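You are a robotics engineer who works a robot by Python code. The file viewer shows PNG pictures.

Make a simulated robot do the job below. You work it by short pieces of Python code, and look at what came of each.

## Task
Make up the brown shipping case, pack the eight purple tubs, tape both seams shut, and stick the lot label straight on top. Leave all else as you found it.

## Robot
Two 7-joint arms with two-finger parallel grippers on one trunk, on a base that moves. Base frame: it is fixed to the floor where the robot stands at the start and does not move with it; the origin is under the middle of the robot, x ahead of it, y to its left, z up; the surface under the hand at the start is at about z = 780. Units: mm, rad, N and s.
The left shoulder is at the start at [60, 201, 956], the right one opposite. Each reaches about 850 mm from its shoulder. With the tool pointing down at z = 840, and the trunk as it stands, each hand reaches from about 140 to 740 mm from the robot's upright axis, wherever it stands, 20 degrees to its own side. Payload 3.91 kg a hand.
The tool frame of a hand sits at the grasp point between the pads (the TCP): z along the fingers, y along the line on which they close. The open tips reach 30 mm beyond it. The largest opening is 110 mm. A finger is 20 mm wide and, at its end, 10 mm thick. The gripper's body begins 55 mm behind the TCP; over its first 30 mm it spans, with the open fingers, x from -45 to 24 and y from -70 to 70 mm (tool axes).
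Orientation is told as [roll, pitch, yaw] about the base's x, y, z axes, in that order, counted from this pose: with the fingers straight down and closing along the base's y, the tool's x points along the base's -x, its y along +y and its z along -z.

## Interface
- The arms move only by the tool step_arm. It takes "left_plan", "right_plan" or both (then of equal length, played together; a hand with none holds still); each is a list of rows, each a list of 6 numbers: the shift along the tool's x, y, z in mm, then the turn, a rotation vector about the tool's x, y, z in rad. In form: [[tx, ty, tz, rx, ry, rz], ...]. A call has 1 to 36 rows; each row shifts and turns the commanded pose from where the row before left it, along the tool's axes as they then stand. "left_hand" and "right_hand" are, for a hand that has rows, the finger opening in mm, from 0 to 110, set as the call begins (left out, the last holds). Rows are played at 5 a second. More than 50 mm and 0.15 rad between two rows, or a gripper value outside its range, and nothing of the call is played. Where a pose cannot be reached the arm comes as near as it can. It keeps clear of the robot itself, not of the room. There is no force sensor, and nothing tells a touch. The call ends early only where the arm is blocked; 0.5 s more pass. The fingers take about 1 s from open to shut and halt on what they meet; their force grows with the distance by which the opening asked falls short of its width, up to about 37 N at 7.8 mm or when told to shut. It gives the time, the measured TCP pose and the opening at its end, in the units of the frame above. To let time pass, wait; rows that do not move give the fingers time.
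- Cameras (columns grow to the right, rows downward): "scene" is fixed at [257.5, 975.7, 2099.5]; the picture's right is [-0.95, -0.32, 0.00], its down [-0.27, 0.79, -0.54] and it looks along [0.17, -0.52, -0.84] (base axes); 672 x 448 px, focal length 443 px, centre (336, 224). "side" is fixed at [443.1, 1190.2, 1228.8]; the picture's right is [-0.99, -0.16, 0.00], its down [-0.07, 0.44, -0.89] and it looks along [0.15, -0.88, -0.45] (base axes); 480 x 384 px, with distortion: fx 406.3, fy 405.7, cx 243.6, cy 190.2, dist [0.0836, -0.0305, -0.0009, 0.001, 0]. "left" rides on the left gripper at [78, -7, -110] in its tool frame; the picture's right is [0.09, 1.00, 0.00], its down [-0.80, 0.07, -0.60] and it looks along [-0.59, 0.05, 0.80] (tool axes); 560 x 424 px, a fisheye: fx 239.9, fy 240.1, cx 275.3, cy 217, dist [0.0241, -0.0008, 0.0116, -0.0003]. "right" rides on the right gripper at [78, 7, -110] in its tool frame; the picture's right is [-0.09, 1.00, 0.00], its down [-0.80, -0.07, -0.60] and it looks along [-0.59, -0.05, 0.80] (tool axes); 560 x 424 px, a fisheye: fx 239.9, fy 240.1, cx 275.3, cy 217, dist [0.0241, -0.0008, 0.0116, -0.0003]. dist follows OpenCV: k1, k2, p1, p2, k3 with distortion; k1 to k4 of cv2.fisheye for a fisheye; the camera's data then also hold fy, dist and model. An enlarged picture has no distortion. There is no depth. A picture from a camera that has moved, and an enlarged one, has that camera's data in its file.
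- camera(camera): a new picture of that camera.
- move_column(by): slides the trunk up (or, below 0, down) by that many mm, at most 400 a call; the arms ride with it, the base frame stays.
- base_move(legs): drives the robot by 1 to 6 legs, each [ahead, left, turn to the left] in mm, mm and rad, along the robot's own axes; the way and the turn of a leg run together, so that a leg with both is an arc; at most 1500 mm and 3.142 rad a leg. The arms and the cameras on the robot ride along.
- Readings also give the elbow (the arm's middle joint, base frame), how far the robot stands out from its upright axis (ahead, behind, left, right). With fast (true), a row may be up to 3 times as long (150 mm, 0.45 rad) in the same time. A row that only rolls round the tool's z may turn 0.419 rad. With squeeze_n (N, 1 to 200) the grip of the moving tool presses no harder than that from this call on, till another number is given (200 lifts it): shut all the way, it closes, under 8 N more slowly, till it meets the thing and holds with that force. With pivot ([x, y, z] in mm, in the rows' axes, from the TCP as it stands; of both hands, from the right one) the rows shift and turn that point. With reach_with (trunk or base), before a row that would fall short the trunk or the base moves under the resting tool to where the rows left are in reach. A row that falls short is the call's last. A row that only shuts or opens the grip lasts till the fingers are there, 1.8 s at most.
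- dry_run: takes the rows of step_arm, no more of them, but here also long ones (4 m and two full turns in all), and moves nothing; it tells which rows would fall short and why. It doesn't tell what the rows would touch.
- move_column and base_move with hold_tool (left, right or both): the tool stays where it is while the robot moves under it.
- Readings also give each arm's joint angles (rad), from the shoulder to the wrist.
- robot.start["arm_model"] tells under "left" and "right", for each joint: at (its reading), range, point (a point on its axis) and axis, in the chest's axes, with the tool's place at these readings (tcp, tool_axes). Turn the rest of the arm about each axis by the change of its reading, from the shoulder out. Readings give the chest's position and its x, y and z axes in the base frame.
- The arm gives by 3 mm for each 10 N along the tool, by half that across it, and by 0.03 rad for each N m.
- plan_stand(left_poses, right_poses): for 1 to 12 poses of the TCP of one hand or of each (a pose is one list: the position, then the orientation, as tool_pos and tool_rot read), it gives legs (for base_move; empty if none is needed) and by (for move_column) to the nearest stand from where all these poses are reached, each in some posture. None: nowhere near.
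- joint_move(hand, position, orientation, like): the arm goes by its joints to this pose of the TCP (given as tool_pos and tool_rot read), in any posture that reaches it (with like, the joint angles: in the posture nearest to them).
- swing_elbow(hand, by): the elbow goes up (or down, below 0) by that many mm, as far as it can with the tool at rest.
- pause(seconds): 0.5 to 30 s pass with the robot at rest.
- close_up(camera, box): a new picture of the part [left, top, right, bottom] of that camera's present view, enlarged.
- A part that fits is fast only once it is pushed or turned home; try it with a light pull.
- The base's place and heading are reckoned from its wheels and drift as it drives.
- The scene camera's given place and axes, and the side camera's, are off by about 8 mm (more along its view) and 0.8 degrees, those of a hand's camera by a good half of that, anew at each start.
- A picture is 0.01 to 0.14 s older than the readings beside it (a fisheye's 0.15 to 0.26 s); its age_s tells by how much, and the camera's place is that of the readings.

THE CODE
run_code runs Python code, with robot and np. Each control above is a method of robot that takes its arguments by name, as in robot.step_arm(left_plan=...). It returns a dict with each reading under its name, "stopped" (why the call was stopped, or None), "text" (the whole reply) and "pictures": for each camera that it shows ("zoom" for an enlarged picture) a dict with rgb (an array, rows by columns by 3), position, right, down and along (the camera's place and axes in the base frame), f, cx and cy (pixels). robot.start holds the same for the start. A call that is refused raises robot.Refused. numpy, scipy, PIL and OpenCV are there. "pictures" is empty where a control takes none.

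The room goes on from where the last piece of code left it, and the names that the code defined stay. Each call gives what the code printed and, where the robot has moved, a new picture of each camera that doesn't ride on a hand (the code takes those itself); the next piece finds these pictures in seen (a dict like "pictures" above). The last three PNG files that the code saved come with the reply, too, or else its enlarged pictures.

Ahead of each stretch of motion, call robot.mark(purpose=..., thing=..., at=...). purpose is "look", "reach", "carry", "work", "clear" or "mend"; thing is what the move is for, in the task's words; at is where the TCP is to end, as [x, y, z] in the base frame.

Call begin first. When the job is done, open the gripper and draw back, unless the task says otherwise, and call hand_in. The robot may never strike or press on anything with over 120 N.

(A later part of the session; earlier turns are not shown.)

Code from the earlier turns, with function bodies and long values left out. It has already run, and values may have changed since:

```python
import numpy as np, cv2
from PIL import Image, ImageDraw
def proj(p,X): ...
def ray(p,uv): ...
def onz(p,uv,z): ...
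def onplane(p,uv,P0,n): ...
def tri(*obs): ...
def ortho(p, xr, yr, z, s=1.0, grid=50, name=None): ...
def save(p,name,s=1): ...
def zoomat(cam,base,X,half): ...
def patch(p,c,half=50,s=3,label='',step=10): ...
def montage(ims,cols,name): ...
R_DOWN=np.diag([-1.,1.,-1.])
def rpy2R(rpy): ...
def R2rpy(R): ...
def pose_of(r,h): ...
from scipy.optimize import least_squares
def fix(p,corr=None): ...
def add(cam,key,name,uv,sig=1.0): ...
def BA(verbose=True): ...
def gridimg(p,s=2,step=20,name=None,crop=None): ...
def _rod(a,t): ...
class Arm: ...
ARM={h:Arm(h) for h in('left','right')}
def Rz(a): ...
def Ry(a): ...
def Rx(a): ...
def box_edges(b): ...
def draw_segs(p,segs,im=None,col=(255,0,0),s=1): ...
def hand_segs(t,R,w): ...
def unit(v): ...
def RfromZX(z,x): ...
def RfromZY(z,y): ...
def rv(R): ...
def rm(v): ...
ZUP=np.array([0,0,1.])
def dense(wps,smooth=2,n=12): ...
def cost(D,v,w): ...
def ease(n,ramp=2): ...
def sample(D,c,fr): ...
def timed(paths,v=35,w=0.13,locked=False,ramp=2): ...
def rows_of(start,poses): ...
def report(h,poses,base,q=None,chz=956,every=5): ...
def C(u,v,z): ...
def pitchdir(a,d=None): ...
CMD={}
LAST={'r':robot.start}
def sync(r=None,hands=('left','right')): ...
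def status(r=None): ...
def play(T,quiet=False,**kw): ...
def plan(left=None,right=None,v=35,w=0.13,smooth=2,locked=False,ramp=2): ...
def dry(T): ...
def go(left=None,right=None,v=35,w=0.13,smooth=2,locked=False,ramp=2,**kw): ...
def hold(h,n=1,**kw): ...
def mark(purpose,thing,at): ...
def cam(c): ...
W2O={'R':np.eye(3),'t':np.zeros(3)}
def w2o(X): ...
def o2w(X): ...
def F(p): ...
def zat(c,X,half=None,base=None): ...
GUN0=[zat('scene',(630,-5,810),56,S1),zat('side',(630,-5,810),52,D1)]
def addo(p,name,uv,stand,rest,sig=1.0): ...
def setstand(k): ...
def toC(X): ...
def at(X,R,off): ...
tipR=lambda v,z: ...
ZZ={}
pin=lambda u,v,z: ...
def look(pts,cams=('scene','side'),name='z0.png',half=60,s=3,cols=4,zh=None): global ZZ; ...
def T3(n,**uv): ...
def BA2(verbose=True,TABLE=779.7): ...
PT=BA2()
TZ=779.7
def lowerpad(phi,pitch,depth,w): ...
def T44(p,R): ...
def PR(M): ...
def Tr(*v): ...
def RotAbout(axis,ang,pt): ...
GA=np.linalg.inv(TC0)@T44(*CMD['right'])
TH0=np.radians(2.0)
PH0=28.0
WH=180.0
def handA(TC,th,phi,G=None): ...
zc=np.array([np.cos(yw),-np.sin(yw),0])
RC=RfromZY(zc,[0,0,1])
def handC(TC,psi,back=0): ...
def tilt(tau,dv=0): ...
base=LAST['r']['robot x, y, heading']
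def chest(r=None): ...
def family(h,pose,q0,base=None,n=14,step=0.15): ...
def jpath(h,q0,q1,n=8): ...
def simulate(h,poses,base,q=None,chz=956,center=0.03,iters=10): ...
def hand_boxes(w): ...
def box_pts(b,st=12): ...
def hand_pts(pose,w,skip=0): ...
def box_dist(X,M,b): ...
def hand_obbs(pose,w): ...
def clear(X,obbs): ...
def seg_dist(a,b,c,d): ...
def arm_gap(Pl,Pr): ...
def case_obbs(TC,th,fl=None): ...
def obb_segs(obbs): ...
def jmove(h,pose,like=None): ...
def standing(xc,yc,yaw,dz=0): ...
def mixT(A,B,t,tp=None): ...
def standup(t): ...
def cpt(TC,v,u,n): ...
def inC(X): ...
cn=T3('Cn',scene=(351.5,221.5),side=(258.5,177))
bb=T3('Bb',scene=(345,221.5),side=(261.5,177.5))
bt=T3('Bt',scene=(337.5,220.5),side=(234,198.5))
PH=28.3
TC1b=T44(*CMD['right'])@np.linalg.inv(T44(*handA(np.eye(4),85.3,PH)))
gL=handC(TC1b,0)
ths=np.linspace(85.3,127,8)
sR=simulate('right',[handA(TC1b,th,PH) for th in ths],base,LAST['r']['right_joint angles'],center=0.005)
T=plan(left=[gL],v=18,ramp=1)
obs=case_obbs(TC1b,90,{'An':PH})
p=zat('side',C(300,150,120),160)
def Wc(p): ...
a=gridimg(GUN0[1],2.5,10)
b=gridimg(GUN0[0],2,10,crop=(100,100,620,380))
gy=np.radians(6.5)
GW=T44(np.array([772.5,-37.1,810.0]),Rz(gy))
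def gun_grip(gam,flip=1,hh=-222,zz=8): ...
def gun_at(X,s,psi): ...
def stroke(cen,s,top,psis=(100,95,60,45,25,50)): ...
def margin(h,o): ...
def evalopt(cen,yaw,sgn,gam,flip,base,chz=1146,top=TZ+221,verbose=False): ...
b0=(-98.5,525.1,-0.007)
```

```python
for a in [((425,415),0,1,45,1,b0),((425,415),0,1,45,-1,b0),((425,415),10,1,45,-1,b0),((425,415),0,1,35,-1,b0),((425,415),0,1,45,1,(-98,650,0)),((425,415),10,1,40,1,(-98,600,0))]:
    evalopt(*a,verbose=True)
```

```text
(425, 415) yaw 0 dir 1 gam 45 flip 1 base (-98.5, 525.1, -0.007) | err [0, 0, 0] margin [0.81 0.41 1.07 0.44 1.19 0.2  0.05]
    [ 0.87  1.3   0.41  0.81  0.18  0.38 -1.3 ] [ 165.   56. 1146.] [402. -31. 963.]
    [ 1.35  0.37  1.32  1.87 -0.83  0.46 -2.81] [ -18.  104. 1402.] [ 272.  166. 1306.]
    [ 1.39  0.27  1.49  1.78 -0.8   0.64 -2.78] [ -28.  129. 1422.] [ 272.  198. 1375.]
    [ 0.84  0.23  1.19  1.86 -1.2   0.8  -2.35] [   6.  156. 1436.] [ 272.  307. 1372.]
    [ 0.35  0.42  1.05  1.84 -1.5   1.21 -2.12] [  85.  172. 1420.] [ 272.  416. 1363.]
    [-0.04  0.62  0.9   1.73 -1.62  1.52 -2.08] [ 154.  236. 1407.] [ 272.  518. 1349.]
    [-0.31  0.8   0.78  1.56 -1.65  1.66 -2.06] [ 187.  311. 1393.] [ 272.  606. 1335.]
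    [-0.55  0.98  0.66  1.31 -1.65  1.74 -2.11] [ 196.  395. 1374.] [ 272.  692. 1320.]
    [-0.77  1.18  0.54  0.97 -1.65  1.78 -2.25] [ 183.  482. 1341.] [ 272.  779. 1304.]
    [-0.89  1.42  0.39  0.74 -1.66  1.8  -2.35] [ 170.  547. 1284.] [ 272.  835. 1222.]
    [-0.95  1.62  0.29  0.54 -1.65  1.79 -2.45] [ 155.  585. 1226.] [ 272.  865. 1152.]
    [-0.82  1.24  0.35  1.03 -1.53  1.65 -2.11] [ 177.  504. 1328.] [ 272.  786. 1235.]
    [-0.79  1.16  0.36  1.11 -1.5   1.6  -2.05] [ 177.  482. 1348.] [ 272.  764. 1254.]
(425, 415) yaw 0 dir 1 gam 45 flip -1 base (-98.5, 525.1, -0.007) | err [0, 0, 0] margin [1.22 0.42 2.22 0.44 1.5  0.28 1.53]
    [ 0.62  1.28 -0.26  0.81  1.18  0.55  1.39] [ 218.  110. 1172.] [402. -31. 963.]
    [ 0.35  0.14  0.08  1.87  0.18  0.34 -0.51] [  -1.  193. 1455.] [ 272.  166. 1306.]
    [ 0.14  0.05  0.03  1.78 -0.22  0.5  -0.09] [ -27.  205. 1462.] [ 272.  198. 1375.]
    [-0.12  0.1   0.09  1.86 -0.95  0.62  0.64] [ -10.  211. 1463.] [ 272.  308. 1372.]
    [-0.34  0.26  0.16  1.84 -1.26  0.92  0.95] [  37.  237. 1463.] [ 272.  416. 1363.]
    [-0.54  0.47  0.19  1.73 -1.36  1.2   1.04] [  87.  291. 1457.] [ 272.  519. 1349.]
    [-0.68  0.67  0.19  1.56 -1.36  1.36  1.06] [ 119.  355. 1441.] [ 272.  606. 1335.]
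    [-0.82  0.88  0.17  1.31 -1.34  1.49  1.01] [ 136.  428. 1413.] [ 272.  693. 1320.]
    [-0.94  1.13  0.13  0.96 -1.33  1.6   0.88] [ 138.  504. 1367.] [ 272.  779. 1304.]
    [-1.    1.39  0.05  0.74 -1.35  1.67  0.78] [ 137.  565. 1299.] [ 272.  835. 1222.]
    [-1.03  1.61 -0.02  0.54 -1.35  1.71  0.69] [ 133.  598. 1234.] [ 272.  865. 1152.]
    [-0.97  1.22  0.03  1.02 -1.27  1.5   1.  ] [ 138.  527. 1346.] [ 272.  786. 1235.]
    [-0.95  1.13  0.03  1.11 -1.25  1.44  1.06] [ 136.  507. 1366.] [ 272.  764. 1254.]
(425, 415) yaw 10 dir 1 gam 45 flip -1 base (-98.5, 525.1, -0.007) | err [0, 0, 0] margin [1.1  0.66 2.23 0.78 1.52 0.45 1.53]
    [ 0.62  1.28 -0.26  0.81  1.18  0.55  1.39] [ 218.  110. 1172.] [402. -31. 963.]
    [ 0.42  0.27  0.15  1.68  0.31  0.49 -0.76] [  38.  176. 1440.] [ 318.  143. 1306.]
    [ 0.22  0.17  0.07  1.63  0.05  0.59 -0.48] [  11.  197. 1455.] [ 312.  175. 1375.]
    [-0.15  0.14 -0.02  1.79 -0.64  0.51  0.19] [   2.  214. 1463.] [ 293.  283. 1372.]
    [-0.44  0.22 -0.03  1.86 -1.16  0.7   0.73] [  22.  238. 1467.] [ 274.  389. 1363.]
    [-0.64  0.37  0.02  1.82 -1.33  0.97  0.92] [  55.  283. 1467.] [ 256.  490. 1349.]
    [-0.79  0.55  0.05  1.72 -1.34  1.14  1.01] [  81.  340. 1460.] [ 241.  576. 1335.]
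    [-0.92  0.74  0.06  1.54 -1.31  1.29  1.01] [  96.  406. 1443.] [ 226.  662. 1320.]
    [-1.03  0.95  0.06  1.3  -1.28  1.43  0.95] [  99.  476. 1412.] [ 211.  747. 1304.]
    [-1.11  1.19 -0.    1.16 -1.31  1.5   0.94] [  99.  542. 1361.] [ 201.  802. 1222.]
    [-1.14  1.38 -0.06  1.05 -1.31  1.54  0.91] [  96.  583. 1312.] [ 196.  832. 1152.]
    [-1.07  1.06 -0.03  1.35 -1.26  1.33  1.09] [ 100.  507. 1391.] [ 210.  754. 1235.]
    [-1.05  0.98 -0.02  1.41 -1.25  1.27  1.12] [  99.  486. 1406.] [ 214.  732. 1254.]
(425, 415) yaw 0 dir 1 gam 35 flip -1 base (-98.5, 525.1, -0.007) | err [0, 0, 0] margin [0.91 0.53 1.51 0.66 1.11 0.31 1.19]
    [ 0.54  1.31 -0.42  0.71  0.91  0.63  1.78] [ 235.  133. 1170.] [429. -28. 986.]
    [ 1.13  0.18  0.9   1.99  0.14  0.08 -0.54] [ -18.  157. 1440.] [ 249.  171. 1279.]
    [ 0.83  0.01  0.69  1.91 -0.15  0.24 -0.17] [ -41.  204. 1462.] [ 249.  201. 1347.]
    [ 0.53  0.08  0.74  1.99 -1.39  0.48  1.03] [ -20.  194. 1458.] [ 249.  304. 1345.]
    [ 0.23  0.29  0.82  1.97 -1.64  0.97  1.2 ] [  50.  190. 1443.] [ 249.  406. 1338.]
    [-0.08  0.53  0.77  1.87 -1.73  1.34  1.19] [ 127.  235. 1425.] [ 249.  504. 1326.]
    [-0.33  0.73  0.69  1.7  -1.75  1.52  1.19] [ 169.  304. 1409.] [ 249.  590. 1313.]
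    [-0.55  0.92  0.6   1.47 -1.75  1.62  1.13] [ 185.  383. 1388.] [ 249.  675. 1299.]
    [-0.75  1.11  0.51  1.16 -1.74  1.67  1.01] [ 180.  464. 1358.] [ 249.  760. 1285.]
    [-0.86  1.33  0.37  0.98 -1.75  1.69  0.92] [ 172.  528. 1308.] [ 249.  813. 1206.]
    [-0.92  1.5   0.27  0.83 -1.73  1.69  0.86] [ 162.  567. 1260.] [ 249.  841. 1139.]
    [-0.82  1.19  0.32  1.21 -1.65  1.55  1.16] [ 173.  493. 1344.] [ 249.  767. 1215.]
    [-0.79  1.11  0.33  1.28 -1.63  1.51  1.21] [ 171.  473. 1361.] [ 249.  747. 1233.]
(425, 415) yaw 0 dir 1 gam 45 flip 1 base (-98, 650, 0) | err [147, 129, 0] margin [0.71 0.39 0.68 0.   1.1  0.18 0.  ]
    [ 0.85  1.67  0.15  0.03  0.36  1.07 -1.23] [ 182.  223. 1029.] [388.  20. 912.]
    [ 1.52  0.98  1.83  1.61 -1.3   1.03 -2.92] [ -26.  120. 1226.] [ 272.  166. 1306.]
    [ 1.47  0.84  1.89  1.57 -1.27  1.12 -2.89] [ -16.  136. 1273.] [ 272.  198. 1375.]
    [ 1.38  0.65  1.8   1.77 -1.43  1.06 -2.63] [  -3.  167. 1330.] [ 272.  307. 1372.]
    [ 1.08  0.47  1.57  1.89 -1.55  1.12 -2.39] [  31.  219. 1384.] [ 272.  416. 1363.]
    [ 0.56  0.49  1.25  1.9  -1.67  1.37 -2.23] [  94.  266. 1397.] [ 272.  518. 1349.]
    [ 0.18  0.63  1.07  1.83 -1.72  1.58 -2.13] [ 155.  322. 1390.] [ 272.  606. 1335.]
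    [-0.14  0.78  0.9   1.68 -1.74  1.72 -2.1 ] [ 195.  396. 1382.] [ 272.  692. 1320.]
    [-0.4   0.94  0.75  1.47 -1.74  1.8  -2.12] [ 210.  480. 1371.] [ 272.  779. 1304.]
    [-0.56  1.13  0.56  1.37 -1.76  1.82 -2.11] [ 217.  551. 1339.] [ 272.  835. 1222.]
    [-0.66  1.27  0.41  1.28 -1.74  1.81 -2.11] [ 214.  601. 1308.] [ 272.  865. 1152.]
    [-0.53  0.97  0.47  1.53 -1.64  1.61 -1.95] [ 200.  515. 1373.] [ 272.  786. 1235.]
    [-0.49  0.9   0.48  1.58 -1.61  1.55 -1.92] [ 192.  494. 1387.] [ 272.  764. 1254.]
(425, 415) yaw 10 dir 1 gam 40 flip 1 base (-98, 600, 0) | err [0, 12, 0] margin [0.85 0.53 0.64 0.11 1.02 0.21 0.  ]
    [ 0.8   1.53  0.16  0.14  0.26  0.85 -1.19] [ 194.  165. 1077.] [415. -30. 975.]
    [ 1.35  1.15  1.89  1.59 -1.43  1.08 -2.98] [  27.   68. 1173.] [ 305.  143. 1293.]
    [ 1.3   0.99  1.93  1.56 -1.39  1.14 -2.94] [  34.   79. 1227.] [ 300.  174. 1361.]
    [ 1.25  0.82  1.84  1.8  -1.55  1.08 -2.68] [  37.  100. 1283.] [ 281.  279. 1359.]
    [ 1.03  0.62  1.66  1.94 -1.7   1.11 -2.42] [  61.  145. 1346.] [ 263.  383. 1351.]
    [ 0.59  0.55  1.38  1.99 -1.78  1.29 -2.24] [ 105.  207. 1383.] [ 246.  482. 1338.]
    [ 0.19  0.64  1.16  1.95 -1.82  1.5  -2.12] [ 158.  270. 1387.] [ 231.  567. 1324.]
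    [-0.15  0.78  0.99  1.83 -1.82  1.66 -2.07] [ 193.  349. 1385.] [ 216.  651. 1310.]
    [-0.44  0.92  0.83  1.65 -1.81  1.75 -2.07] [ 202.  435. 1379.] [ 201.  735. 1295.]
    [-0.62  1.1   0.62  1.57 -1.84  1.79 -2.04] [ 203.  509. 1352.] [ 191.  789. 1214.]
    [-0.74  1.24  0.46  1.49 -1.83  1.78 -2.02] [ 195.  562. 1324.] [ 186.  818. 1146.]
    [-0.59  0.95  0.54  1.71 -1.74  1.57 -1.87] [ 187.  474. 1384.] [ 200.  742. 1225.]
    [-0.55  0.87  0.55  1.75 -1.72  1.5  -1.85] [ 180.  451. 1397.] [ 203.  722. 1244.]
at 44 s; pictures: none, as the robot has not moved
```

```python
outL=(handC(TC1b,0,85)[0]+[-35,120,45],Rz(np.radians(-12))@Ry(np.radians(14))@CMD['left'][1])
T=plan(left=[handC(TC1b,0,60),outL],v=35)
o=simulate('left',T['left'],base,LAST['r']['left_joint angles'],center=0.005); print(o[-1][0].round(2),o[-1][3][[3,5]].round(),outL[0])
hingeA=cpt(TC1b,90.3,309,183.9)
def tube_from_hand(pose,phi,th=90): return T44(*pose)@np.linalg.inv(T44(*handA(np.eye(4),th,phi)))
for dz,phi in((0,28),(20,20),(35,8),(60,0),(60,-8)):
    M=tube_from_hand((CMD['right'][0]+[0,0,dz],CMD['right'][1]),phi); ob=case_obbs(M,90,{'An':phi}); print(dz,phi,'left clear',round(clear(hand_pts((outL[0]+[0,0,dz],outL[1]),30),ob.values())),'low',round(cpt(M,307,300,0)[2]-TZ))
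mark('clear','lower flap of the case',outL[0])
play(T)
```

```text
[ 1.72  0.8   1.74  2.28 -0.83  0.34 -1.73] [[ -73. 1032. 1096.]
 [ 182.  862. 1037.]] [317.112 744.813 937.525]
0 28 left clear 99 low -5
20 20 left clear 72 low -3
35 8 left clear 34 low -6
60 0 left clear 23 low 14
60 -8 left clear 34 low 14
left pos [317.8 742.4 936.7] err [ 0.7 -2.4 -0.8] rot err [ 0.001  0.002 -0.   ] w 29.9 q [ 1.73  0.74  1.73  2.28 -0.69  0.29 -1.84] elbow [ -74. 1020. 1116.]
right pos [ 497.8  646.6 1085.4] err [-1.1  1.2 -0.4] rot err [-0.001 -0.011  0.001] w 2.5 q [-0.77  0.9   0.09  0.88 -0.96  1.18 -0.51] elbow [ 147.  423. 1217.]
t 45.7 base [-98.5, 525.1, -0.007] chest [-100.9, 525.9, 955.6]
at 46 s; pictures: scene, side
```

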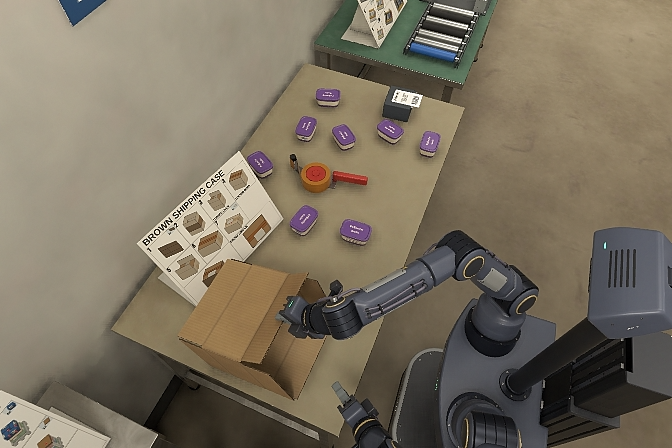

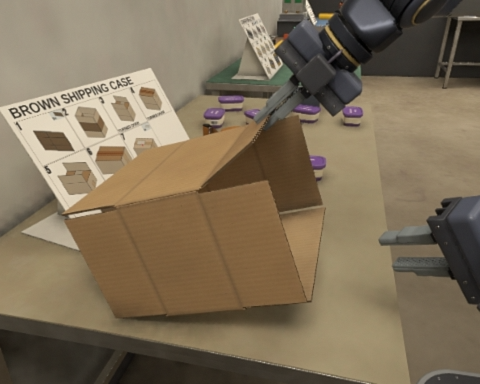

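```python
def column(by,**kw):
    r=robot.move_column(by=by,**kw); z0=LAST['r']['chest position'][2]; LAST['r']=r
    held=kw.get('hold_tool')
    for h in('left','right'):
        if held not in(h,'both'): CMD[h]=(CMD[h][0]+[0,0,by],CMD[h][1])
    status(); print(r['trunk travel left (down, up)']); return r
mark('carry','brown shipping case',CMD['right'][0]+[0,0,185])
r=column(185)
M=tube_from_hand(CMD['right'],0); obs=case_obbs(M,90,{'An':0})
p=zat('scene',CMD['right'][0]+[30,0,-150],120); draw_segs(F(p),obb_segs(obs.values()),s=2).save('z1.png')
p=cam('side'); draw_segs(F(p),obb_segs(obs.values()),s=2.5).save('z0.png')
```

```text
left pos [ 318.4  741.6 1121.2] err [ 1.3 -3.2 -1.3] rot err [ 0.001  0.002 -0.   ] w 29.9 q [ 1.73  0.74  1.73  2.29 -0.69  0.29 -1.84] elbow [ -72. 1023. 1300.]
right pos [ 498.7  646.2 1267.2] err [-0.2  0.8 -3.6] rot err [0.001 0.005 0.001] w 2.5 q [-0.76  0.91  0.1   0.88 -0.95  1.19 -0.52] elbow [ 150.  422. 1399.]
t 48.6 base [-98.4, 525.2, -0.007] chest [-100.2, 526.3, 1140.4]
[-585.0, 5.0]
at 49 s; pictures: scene, side, z1.png, z0.png
```

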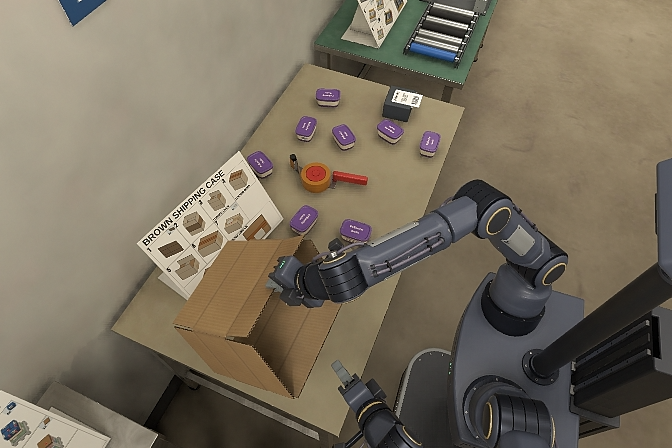

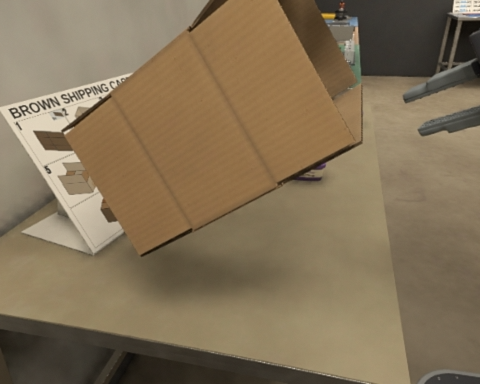

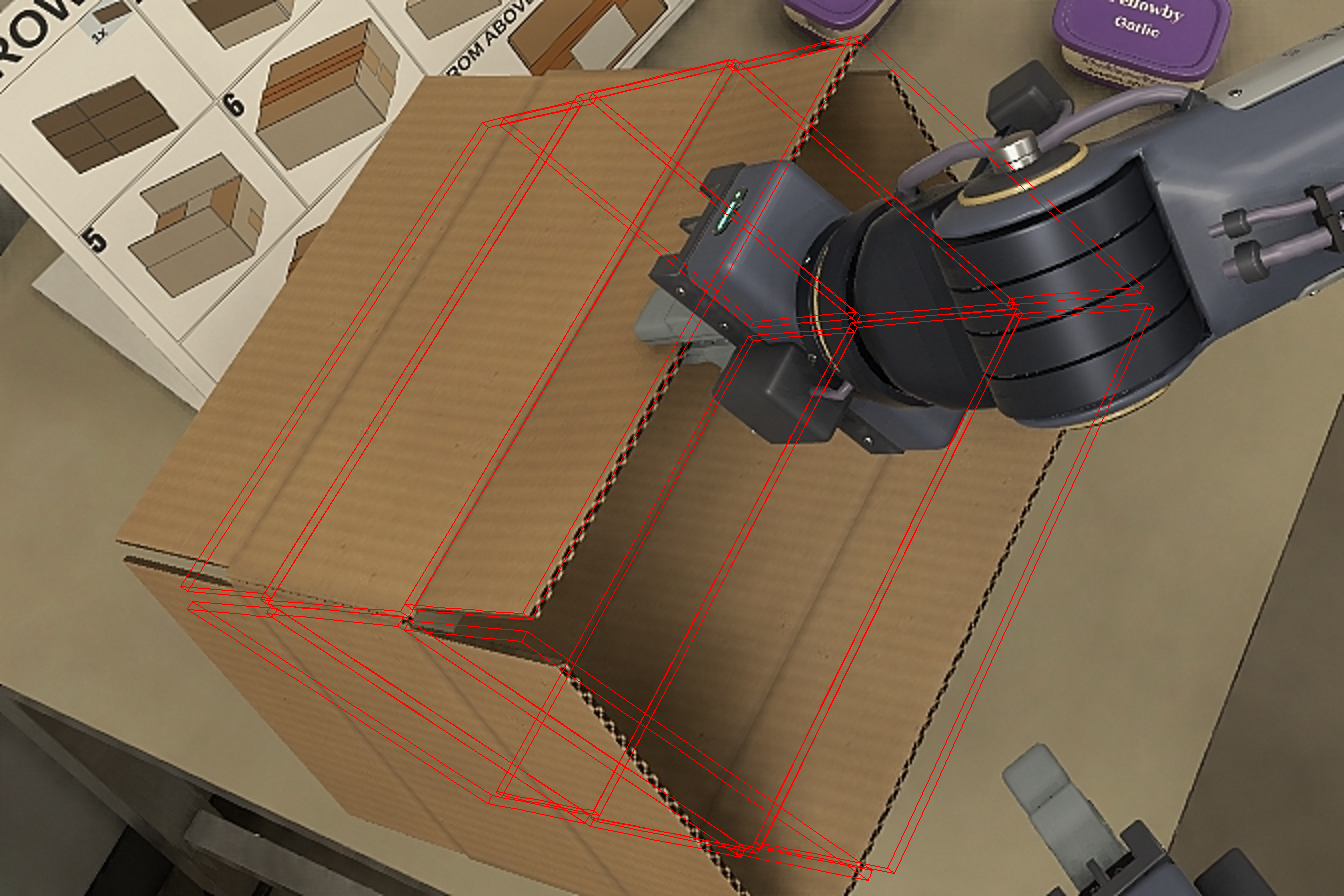

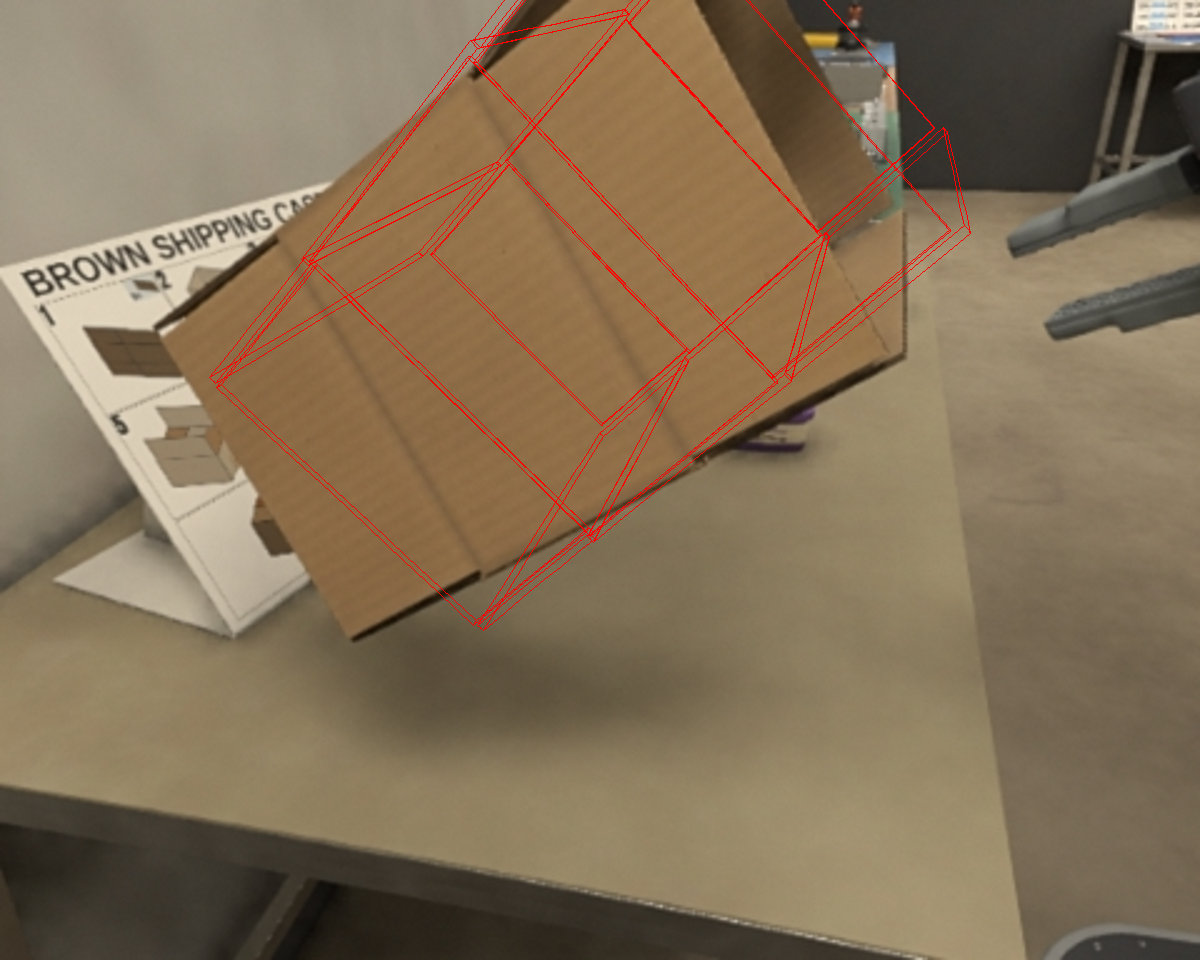

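```python
M=tube_from_hand(CMD['right'],16,87)
look({'Bb':cpt(M,4.5,440.5,7),'Bt':cpt(M,4.5,431,181),'Bfb':cpt(M,303,440.5,7),'Bft':cpt(M,303,431,181)},half=90,s=2)
```

```text
at 49 s; pictures: z0.png
```

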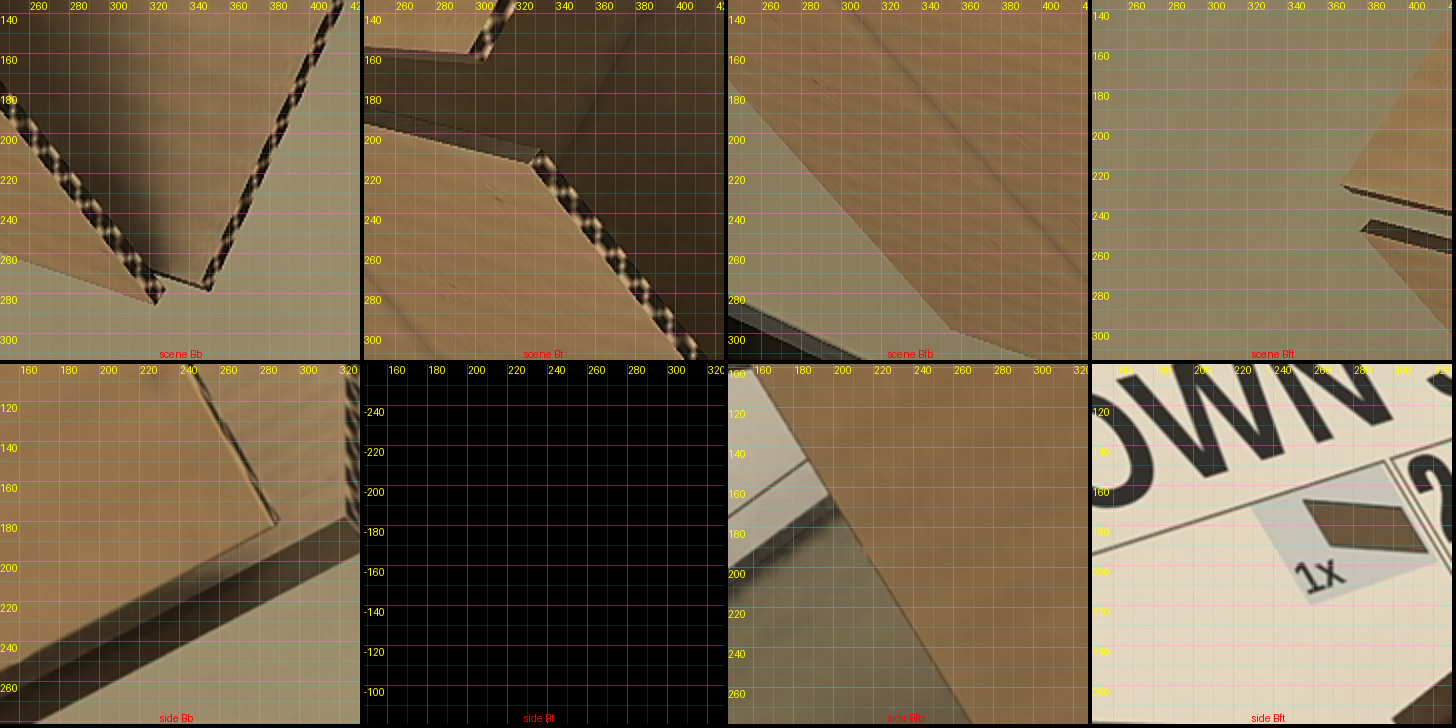

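```python
def corner(ob,name,ix,iy,iz):
    M,b=ob[name]; return (M@np.array([b[ix],b[2+iy],b[4+iz],1.0]))[:3]
# B panel runs from AB (y=0) to CB; outer face is z=CT
obsv=[(ZZ['scene','Bb'],('Bn',0,1,1),(323,286)),(ZZ['scene','Bt'],('Bn',0,0,1),(327,215.5)),(ZZ['scene','Bfb'],('Bf',1,1,1),(354,298)),(ZZ['scene','Bft'],('Bf',1,0,1),(376,250.5)),(ZZ['side','Bb'],('Bn',0,1,1),(287.5,181.5)),(ZZ['scene','Bft'],('Af',1,1,1),(367,227.5)),(ZZ['scene','Bt'],('An',0,1,1),(296.5,160))]
def res(x):
    pose=pose_of(LAST['r'],'right'); M=T44(*pose)@T44(x[2:5],rm(x[5:8]))@np.linalg.inv(T44(*handA(np.eye(4),x[1],x[0])))
    ob=case_obbs(M,x[1],{'An':x[0]})
    return np.concatenate([proj(F(p),corner(ob,*k))-uv for p,k,uv in obsv]+[x[2:5]/1.5,x[5:8]/0.01])
sol=least_squares(res,[16,88,0,0,0,0,0,0]); print(sol.x.round(3),res(sol.x).round(1))
```

```text
[11.161 78.529  2.54   1.16   2.412  0.003  0.004 -0.007] [-0.3 -0.7 -0.2 -0.2 -0.6  0.3 -1.8  0.6  0.9  0.1  1.9 -1.5 -0.8  0.7  1.7  0.8  1.6  0.3  0.4 -0.7]
at 49 s; pictures: none, as the robot has not moved
```

```python
x=sol.x; TH,PHn=x[1],x[0]
TCa=T44(*pose_of(LAST['r'],'right'))@T44(x[2:5],rm(x[5:8]))@np.linalg.inv(T44(*handA(np.eye(4),TH,PHn)))
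GA2=RotAbout([0,1,0],-np.radians(PHn-PH0),[90.3,0,10.3])@Tr(0,-WH*(np.cos(TH0)-np.cos(np.radians(TH))),-WH*(np.sin(np.radians(TH))-np.sin(TH0)))@np.linalg.inv(TCa)@T44(*CMD['right'])
print(np.abs(T44(*handA(TCa,TH,PHn,GA2))-T44(*CMD['right'])).max(), (GA2-GA).round(3))
GA=GA2
CHZ=1141
for gu,yawd in((300,20),(350,20),(380,25)):
    yw=np.radians(yawd); zc=np.array([np.cos(yw),-np.sin(yw),0]); RC=RfromZY(zc,[0,0,1]); GC=T44(np.array([38,gu,1.9])-30*zc,RC)
    gL=handC(TCa,0)
    s0=simulate('left',timed({'left':dense([CMD['left'],handC(TCa,0,60),gL])},v=15)['left'],base,LAST['r']['left_joint angles'],CHZ,0.005)
    ths=np.linspace(TH,146,9); Ms=[tube_from_hand(CMD['right'],PHn,th) for th in ths]
    sL=simulate('left',[handC(M,0) for M in Ms],base,s0[-1][0],CHZ,0.005); sR=simulate('right',[CMD['right']],base,LAST['r']['right_joint angles'],CHZ,0.005)
    print(gu,gL[0].round())
    for th,M,s in list(zip(ths,Ms,sL))[::2]:
        ob=case_obbs(M,th,{'An':PHn})
        print('  ',round(th),s[0].round(2),'armgap',round(arm_gap(s[3],sR[0][3])),'hands',round(clear(hand_pts(handC(M,0),4),hand_obbs(CMD['right'],4))),'L-case',round(clear(hand_pts(handC(M,0),4),[v for k,v in ob.items() if k!='Cn'])))
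```

```text
1.1368683772161603e-13 [[-0.001  0.002  0.001 -2.441]
 [ 0.     0.007  0.003  1.719]
 [-0.007 -0.001  0.002  5.696]
 [ 0.     0.     0.     0.   ]]
300 [ 398.  686. 1095.]
   79 [ 0.64  0.36  0.65  2.19 -0.42 -0.18 -1.66] armgap 263 hands 96 L-case 49
   95 [ 0.2   0.36  0.34  2.23 -0.13 -0.29 -1.79] armgap 238 hands 98 L-case 49
   112 [-0.14  0.39  0.16  2.19  0.16 -0.32 -1.92] armgap 203 hands 85 L-case 49
   129 [-0.43  0.43 -0.02  2.09  0.43 -0.27 -2.04] armgap 164 hands 68 L-case 49
   146 [-0.73  0.48 -0.27  1.94  0.67 -0.14 -2.16] armgap 121 hands 57 L-case 49
350 [ 402.  736. 1095.]
   79 [ 1.06  0.44  1.    2.14 -0.66 -0.05 -1.59] armgap 288 hands 112 L-case 44
   95 [ 0.58  0.35  0.59  2.2  -0.45 -0.2  -1.62] armgap 264 hands 98 L-case 49
   112 [ 0.16  0.34  0.3   2.2  -0.14 -0.25 -1.76] armgap 228 hands 85 L-case 49
   129 [-0.2   0.36  0.08  2.12  0.14 -0.21 -1.88] armgap 186 hands 58 L-case 49
   146 [-0.52  0.39 -0.17  1.99  0.35 -0.11 -1.96] armgap 141 hands 28 L-case 49
380 [ 406.  768. 1094.]
   79 [ 1.35  0.7   1.32  2.05 -0.75  0.2  -1.72] armgap 317 hands 135 L-case 23
   95 [ 1.1   0.53  1.08  2.13 -0.73 -0.01 -1.57] armgap 289 hands 108 L-case 27
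   112 [ 0.7   0.41  0.76  2.16 -0.59 -0.13 -1.52] armgap 254 hands 85 L-case 27
   129 [ 0.3   0.37  0.49  2.11 -0.39 -0.14 -1.55] armgap 211 hands 58 L-case 28
   146 [-0.    0.36  0.29  1.99 -0.24 -0.06 -1.56] armgap 164 hands 19 L-case 29
at 49 s; pictures: none, as the robot has not moved
```

```python
yw=np.radians(20); zc=np.array([np.cos(yw),-np.sin(yw),0]); RC=RfromZY(zc,[0,0,1]); GC=T44(np.array([38,335,1.9])-30*zc,RC)
gL=handC(TCa,0)
T=plan(left=[handC(TCa,0,62),gL],v=25)
print(min(clear(hand_pts(p,30),case_obbs(TCa,TH,{'An':PHn}).values()) for p in T['left']))
mark('reach','lower flap of the case',gL[0])
play(T)
p=zat('left',gL[0],70); save(p,'z1.png',1.5)
```

```text
12.424985298494038
left pos [ 403.5  717.7 1093.3] err [ 2.3 -3.5 -1.7] rot err [-0.005  0.002 -0.003] w 29.9 q [ 0.92  0.4   0.88  2.16 -0.58 -0.1  -1.61] elbow [  40.  928. 1395.]
right pos [ 498.6  646.1 1267.7] err [-0.3  0.7 -3.1] rot err [0.001 0.005 0.001] w 2.5 q [-0.77  0.9   0.1   0.88 -0.96  1.2  -0.52] elbow [ 148.  422. 1401.]
t 50.1 base [-98.5, 525.2, -0.007] chest [-99.7, 525.9, 1140.5]
at 50 s; pictures: scene, side, z1.png
```

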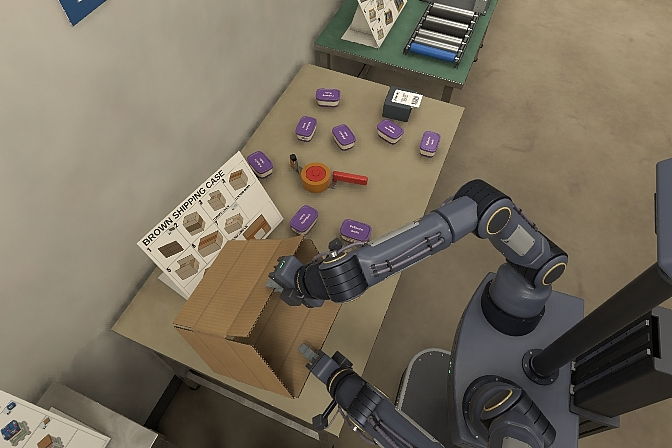

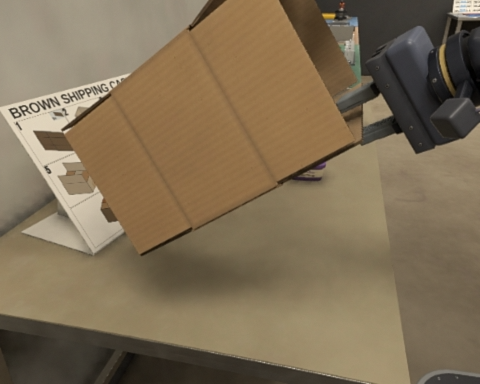

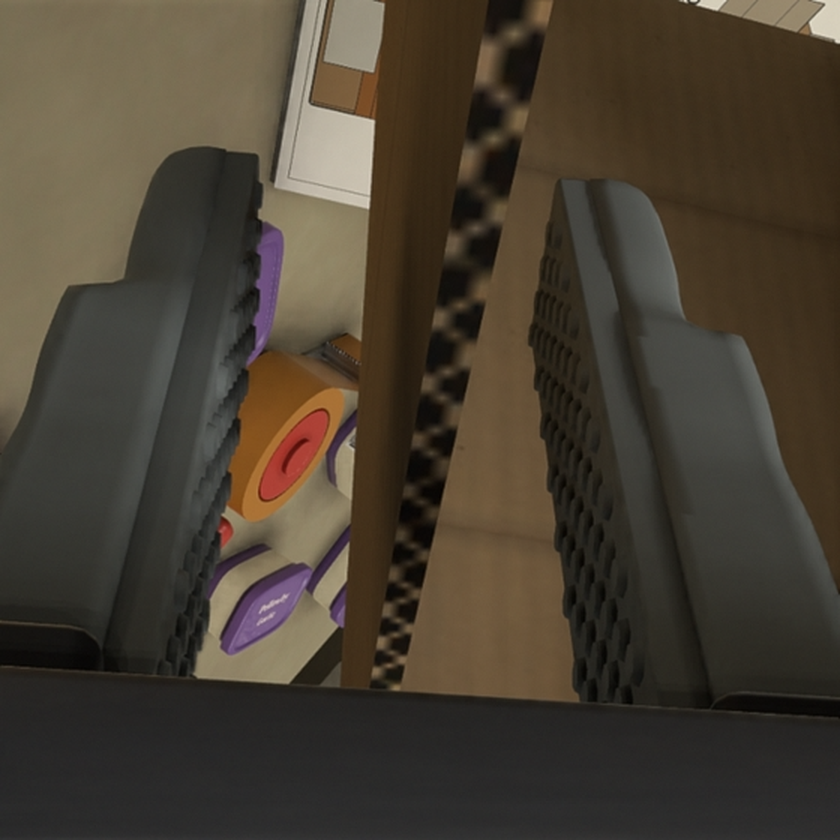

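```python
hold('left',1,left_hand=0,quiet=True)
def shear(th): return handC(tube_from_hand(CMD['right'],PHn,th),np.interp(th,[100,146],[0,10]))
mark('work','brown shipping case',shear(90)[0])
go(left=[shear(th) for th in np.linspace(TH,145.5,12)[1:]],v=26,smooth=0)
p=zat('scene',CMD['right'][0]+[30,0,-150],120); save(p,'z1.png',1.5)
if not LAST['r'].get('stopped'):
    go(left=[shear(th) for th in np.linspace(145.5,90,10)[1:]],v=30,smooth=0,quiet=True)
    mark('clear','lower flap of the case',shear(90)[0])
    hold('left',1,left_hand=36)
    M=tube_from_hand(CMD['right'],PHn,90)
    look({'Bb':cpt(M,4.5,440.5,7),'Bt':cpt(M,4.5,440.5,181),'Bfb':cpt(M,303,440.5,7),'Bft':cpt(M,303,440.5,181)},half=90,s=2)
```

```text
left pos [ 420.8  537.2 1140.9] err [ 0.1  2.2 -4.3] rot err [-0.016  0.027  0.023] w 3.3 q [-0.26  0.45  0.18  2.11  0.37 -0.47 -2.07] elbow [ 106.  791. 1439.]
right pos [ 500.4  642.  1271.6] err [ 1.5 -3.4  0.8] rot err [-0.033 -0.016  0.002] w 3.5 q [-0.78  0.91  0.08  0.88 -0.98  1.2  -0.53] elbow [ 148.  422. 1400.]
t 53.5 base [-98.5, 525.2, -0.007] chest [-98.4, 526.1, 1140.7]
left pos [ 398.   685.  1093.2] err [ 2.1 -0.7  0.9] rot err [ 0.004 -0.    -0.004] w 35.8 q [ 0.62  0.35  0.64  2.2  -0.42 -0.19 -1.66] elbow [  53.  898. 1419.]
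right pos [ 497.9  646.6 1268.6] err [-1.   1.2 -2.2] rot err [-0.007  0.001 -0.004] w 2.5 q [-0.77  0.91  0.09  0.87 -0.96  1.2  -0.52] elbow [ 148.  424. 1400.]
t 56.4 base [-98.5, 525.2, -0.007] chest [-100.2, 525.6, 1140.1]
at 56 s; pictures: scene, side, z1.png, z0.png
```

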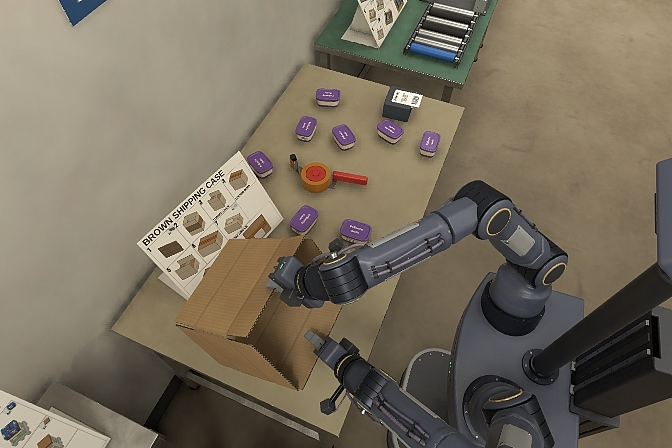

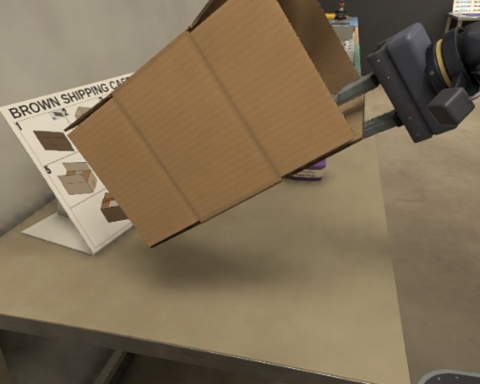

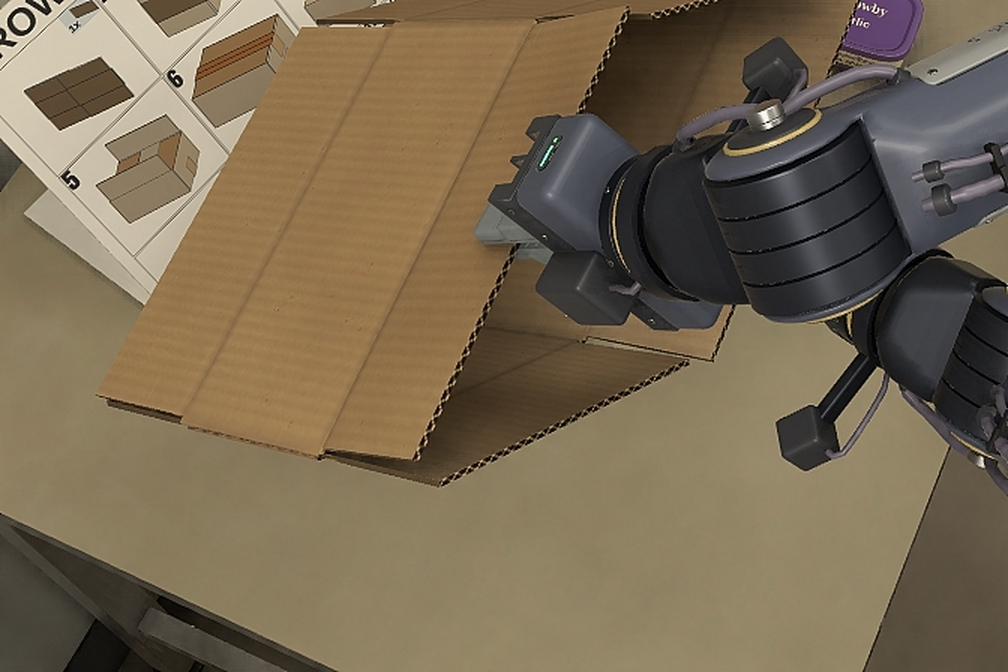

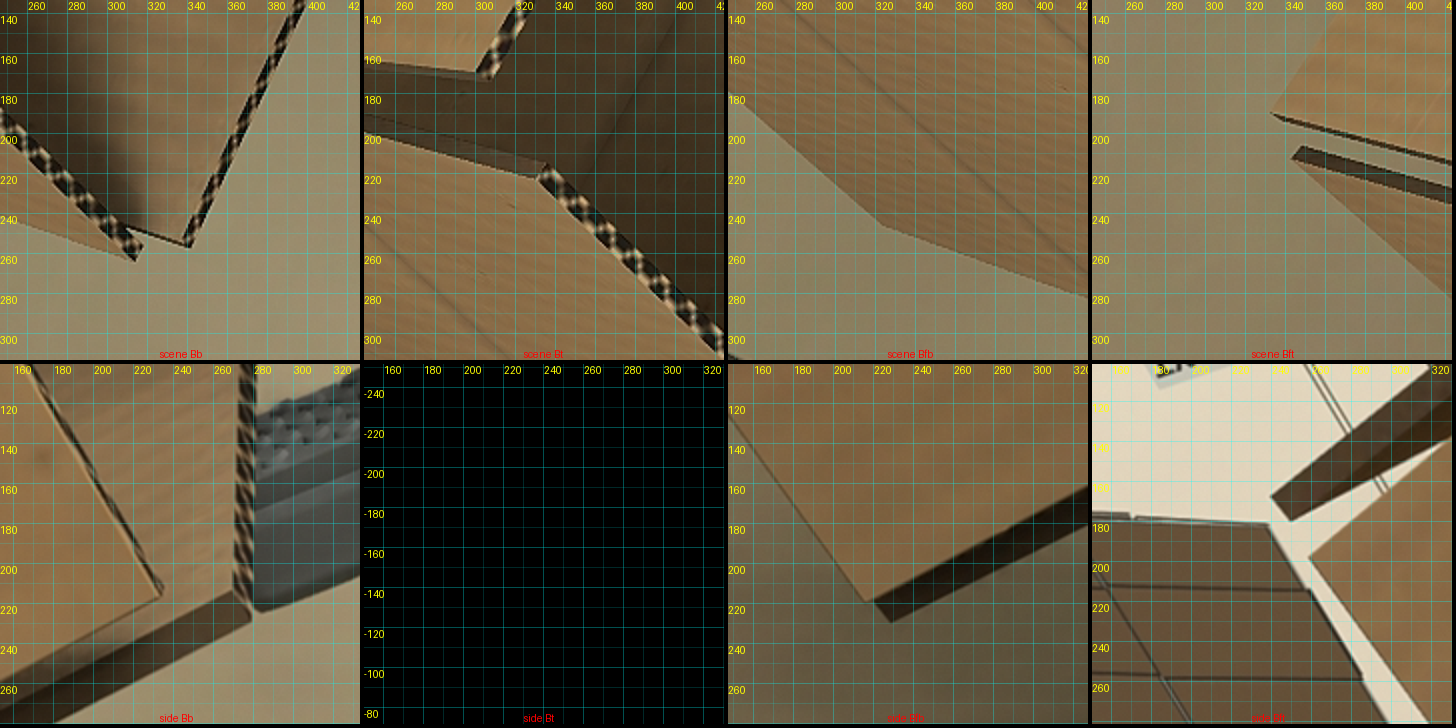

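```python
obsv=[(ZZ['scene','Bb'],('Bn',0,1,1),(314,264)),(ZZ['scene','Bt'],('Bn',0,0,1),(331.5,223)),(ZZ['scene','Bfb'],('Bf',1,1,1),(323.5,246)),(ZZ['scene','Bft'],('Bf',1,0,1),(343,213)),(ZZ['side','Bb'],('Bn',0,1,1),(233.5,217)),(ZZ['scene','Bft'],('Af',1,1,1),(333,190)),(ZZ['scene','Bt'],('An',0,1,1),(301,169)),(ZZ['side','Bfb'],('Bf',1,1,1),(217,220)),(ZZ['side','Bft'],('Bf',1,0,1),(258,198)),(ZZ['side','Bft'],('Af',1,1,1),(239.5,167.5))]
sol=least_squares(res,[11,88,0,0,0,0,0,0]); print(sol.x.round(3),res(sol.x).round(1))
```

```text
[10.266 84.921  1.078 -1.378 -0.804  0.009  0.008  0.004] [ 0.3 -2.4 -1.8 -0.7  0.9  0.9 -1.6  1.9  0.   0.9  2.  -0.2 -0.7  0.8 -0.4  1.3 -3.2 -2.6  4.3  0.3  0.7 -0.9 -0.5  0.9  0.8  0.4]
at 56 s; pictures: none, as the robot has not moved
```

```python
x=sol.x; TH,PHn=x[1],x[0]
TCa=T44(*pose_of(LAST['r'],'right'))@T44(x[2:5],rm(x[5:8]))@np.linalg.inv(T44(*handA(np.eye(4),TH,PHn)))
GA=RotAbout([0,1,0],-np.radians(PHn-PH0),[90.3,0,10.3])@Tr(0,-WH*(np.cos(TH0)-np.cos(np.radians(TH))),-WH*(np.sin(np.radians(TH))-np.sin(TH0)))@np.linalg.inv(TCa)@T44(*CMD['right'])
CEN=np.array([153.65,306.6-90*np.cos(np.radians(TH)),93.85])
XC,YC,YAW=428,418,np.radians(11)
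Mst=standing(XC,YC,YAW)
def tipped(t,dz=0): return Tr(0,0,dz)@Mst@RotAbout([0,1,0],-np.radians(t),[306.8,0,2])
Mpre=tipped(10,22)
def su(t):
    e=t*t*(3-2*t); M=mixT(TCa,Mpre,min(1,t*1.1),t); M=Tr(0,0,35*np.sin(np.pi*t))@M
    return M,PHn+(17-PHn)*min(1,t*1.1)
def minor_R(side,yaw,lean): # side +1 = left end
    o=Rz(yaw)@np.array([0,side,0.]); l=np.radians(lean); return RfromZX(-o*np.sin(l)-ZUP*np.cos(l),o)
YM=YAW-np.radians(5)
waitL=(np.array([XC,YC,TZ+335])+Rz(YM)@[-5,185,0],minor_R(1,YM,15))
backL=(CMD['left'][0]-CMD['left'][1][:,2]*75,CMD['left'][1])
n=22; fr=ease(n,3)[0]
TR=[handA(su(max(0,(f-0.06)/0.94))[0],TH,su(max(0,(f-0.06)/0.94))[1]) for f in fr]
DL=dense([CMD['left'],backL,(backL[0]+[-15,45,20],CMD['left'][1]@rm(rv(CMD['left'][1].T@waitL[1])*0.45)),waitL]); cL=cost(DL,30,0.1)
TL=sample(DL,cL,np.interp(np.arange(1,n+1),[0,1,4,12,n-1,n],[0,0.04,0.27,0.5,0.98,1]))
sR=simulate('right',TR,base,LAST['r']['right_joint angles'],CHZ,0.005); sL=simulate('left',TL,base,LAST['r']['left_joint angles'],CHZ,0.005)
for i in range(n):
    M,ph=su(max(0,(fr[i]-0.06)/0.94)); ob=case_obbs(M,TH,{'An':ph}); Xc=np.array([a for s in obb_segs(ob.values()) for a in s])
    print(i,sL[i][0].round(2),sR[i][0].round(2),round(sR[i][1]),'armgap',round(arm_gap(sL[i][3],sR[i][3])),'L-case',round(clear(hand_pts(TL[i],40),ob.values())),'zmin',round(Xc[:,2].min()-TZ),'xmax',round(Xc[:,0].max()))
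rr=np.array(rows_of(CMD['left'],TL)+rows_of(CMD['right'],TR)); print(np.linalg.norm(rr[:,:3],axis=1).max(),np.linalg.norm(rr[:,3:],axis=1).max())
```

```text
0 [ 0.74  0.32  0.73  2.23 -0.48 -0.17 -1.61] [-0.76  0.91  0.09  0.86 -0.95  1.2  -0.53] 0 armgap 268 L-case 17 zmin 139 xmax 752
1 [ 1.06  0.27  1.05  2.27 -0.63 -0.1  -1.47] [-0.77  0.91  0.09  0.86 -0.95  1.2  -0.53] 0 armgap 272 L-case 17 zmin 139 xmax 752
2 [ 1.48  0.3   1.5   2.27 -0.7   0.07 -1.38] [-0.75  0.91  0.1   0.86 -0.93  1.21 -0.55] 0 armgap 277 L-case 23 zmin 137 xmax 748
3 [ 1.66  0.34  1.72  2.23 -0.66  0.27 -1.38] [-0.72  0.89  0.13  0.84 -0.89  1.24 -0.63] 0 armgap 289 L-case 23 zmin 133 xmax 736
4 [ 1.69  0.35  1.77  2.21 -0.65  0.34 -1.38] [-0.69  0.88  0.15  0.81 -0.85  1.28 -0.7 ] 0 armgap 306 L-case 16 zmin 129 xmax 724
5 [ 1.7   0.36  1.78  2.19 -0.64  0.39 -1.37] [-0.65  0.88  0.17  0.78 -0.81  1.33 -0.77] 0 armgap 321 L-case 9 zmin 125 xmax 711
6 [ 1.7   0.37  1.79  2.17 -0.62  0.45 -1.37] [-0.62  0.88  0.19  0.75 -0.77  1.38 -0.83] 0 armgap 335 L-case 4 zmin 121 xmax 698
7 [ 1.67  0.36  1.78  2.15 -0.61  0.49 -1.36] [-0.59  0.88  0.2   0.72 -0.73  1.42 -0.89] 0 armgap 346 L-case 9 zmin 117 xmax 684
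8 [ 1.65  0.35  1.76  2.13 -0.59  0.53 -1.35] [-0.56  0.89  0.22  0.68 -0.7   1.47 -0.95] 0 armgap 356 L-case 25 zmin 112 xmax 673
9 [ 1.62  0.34  1.74  2.11 -0.58  0.57 -1.34] [-0.53  0.9   0.23  0.65 -0.67  1.52 -1.01] 0 armgap 365 L-case 40 zmin 107 xmax 664
10 [ 1.57  0.33  1.71  2.09 -0.56  0.61 -1.33] [-0.5   0.92  0.24  0.62 -0.64  1.57 -1.06] 0 armgap 372 L-case 55 zmin 102 xmax 653
11 [ 1.51  0.31  1.66  2.07 -0.54  0.64 -1.32] [-0.47  0.93  0.24  0.59 -0.62  1.62 -1.11] 0 armgap 376 L-case 67 zmin 96 xmax 642
12 [ 1.37  0.29  1.53  2.02 -0.52  0.7  -1.29] [-0.44  0.95  0.25  0.56 -0.6   1.66 -1.16] 0 armgap 373 L-case 75 zmin 89 xmax 631
13 [ 1.15  0.3   1.36  1.98 -0.53  0.75 -1.21] [-0.42  0.97  0.25  0.53 -0.58  1.7  -1.2 ] 0 armgap 362 L-case 76 zmin 82 xmax 620
14 [ 0.97  0.34  1.24  1.93 -0.57  0.83 -1.12] [-0.39  0.99  0.26  0.51 -0.56  1.74 -1.24] 0 armgap 351 L-case 77 zmin 74 xmax 607
15 [ 0.82  0.4   1.15  1.87 -0.62  0.9  -1.02] [-0.36  1.02  0.26  0.49 -0.55  1.78 -1.29] 0 armgap 339 L-case 75 zmin 66 xmax 595
16 [ 0.69  0.46  1.08  1.81 -0.66  0.96 -0.94] [-0.33  1.05  0.26  0.47 -0.53  1.81 -1.33] 0 armgap 325 L-case 71 zmin 58 xmax 582
17 [ 0.58  0.52  1.03  1.75 -0.68  1.03 -0.87] [-0.3   1.07  0.26  0.45 -0.52  1.84 -1.37] 0 armgap 310 L-case 67 zmin 50 xmax 569
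18 [ 0.48  0.59  0.98  1.68 -0.69  1.09 -0.82] [-0.28  1.09  0.26  0.46 -0.51  1.86 -1.4 ] 0 armgap 296 L-case 61 zmin 41 xmax 556
19 [ 0.4   0.65  0.95  1.61 -0.7   1.15 -0.77] [-0.24  1.03  0.26  0.6  -0.5   1.79 -1.38] 0 armgap 281 L-case 53 zmin 32 xmax 549
20 [ 0.32  0.71  0.91  1.53 -0.69  1.21 -0.74] [-0.22  1.    0.26  0.67 -0.5   1.74 -1.37] 0 armgap 262 L-case 42 zmin 25 xmax 545
21 [ 0.29  0.74  0.9   1.5  -0.69  1.24 -0.73] [-0.22  0.99  0.25  0.7  -0.49  1.72 -1.37] 0 armgap 256 L-case 39 zmin 22 xmax 542
27.547028079068735 0.0919080881189689
at 56 s; pictures: none, as the robot has not moved
```

```python
DL=dense([CMD['left'],backL,(backL[0]+[-45,50,20],CMD['left'][1]@rm(rv(CMD['left'][1].T@waitL[1])*0.4)),waitL]); cL=cost(DL,30,0.1)
TL=sample(DL,cL,np.interp(np.arange(1,n+1),[0,1,4,7,12,n-1,n],[0,0.04,0.25,0.40,0.53,0.98,1]))
cl=[round(clear(hand_pts(TL[i],50),case_obbs(su(max(0,(fr[i]-0.06)/0.94))[0],TH,{'An':su(max(0,(fr[i]-0.06)/0.94))[1]}).values())) for i in range(n)]; print(cl)
if min(cl[3:])>18:
    mark('carry','brown shipping case',TR[-1][0])
    play({'left':TL,'right':TR},left_hand=60)
    obs=case_obbs(Mpre,TH,{'An':17})
    p=zat('side',(XC,YC,930),130); draw_segs(F(p),obb_segs(obs.values()),s=2.5).save('z0.png')
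```

```text
[22, 22, 24, 27, 25, 20, 16, 17, 28, 41, 55, 64, 67, 70, 69, 67, 65, 62, 58, 51, 42, 39]
at 56 s; pictures: none, as the robot has not moved
```

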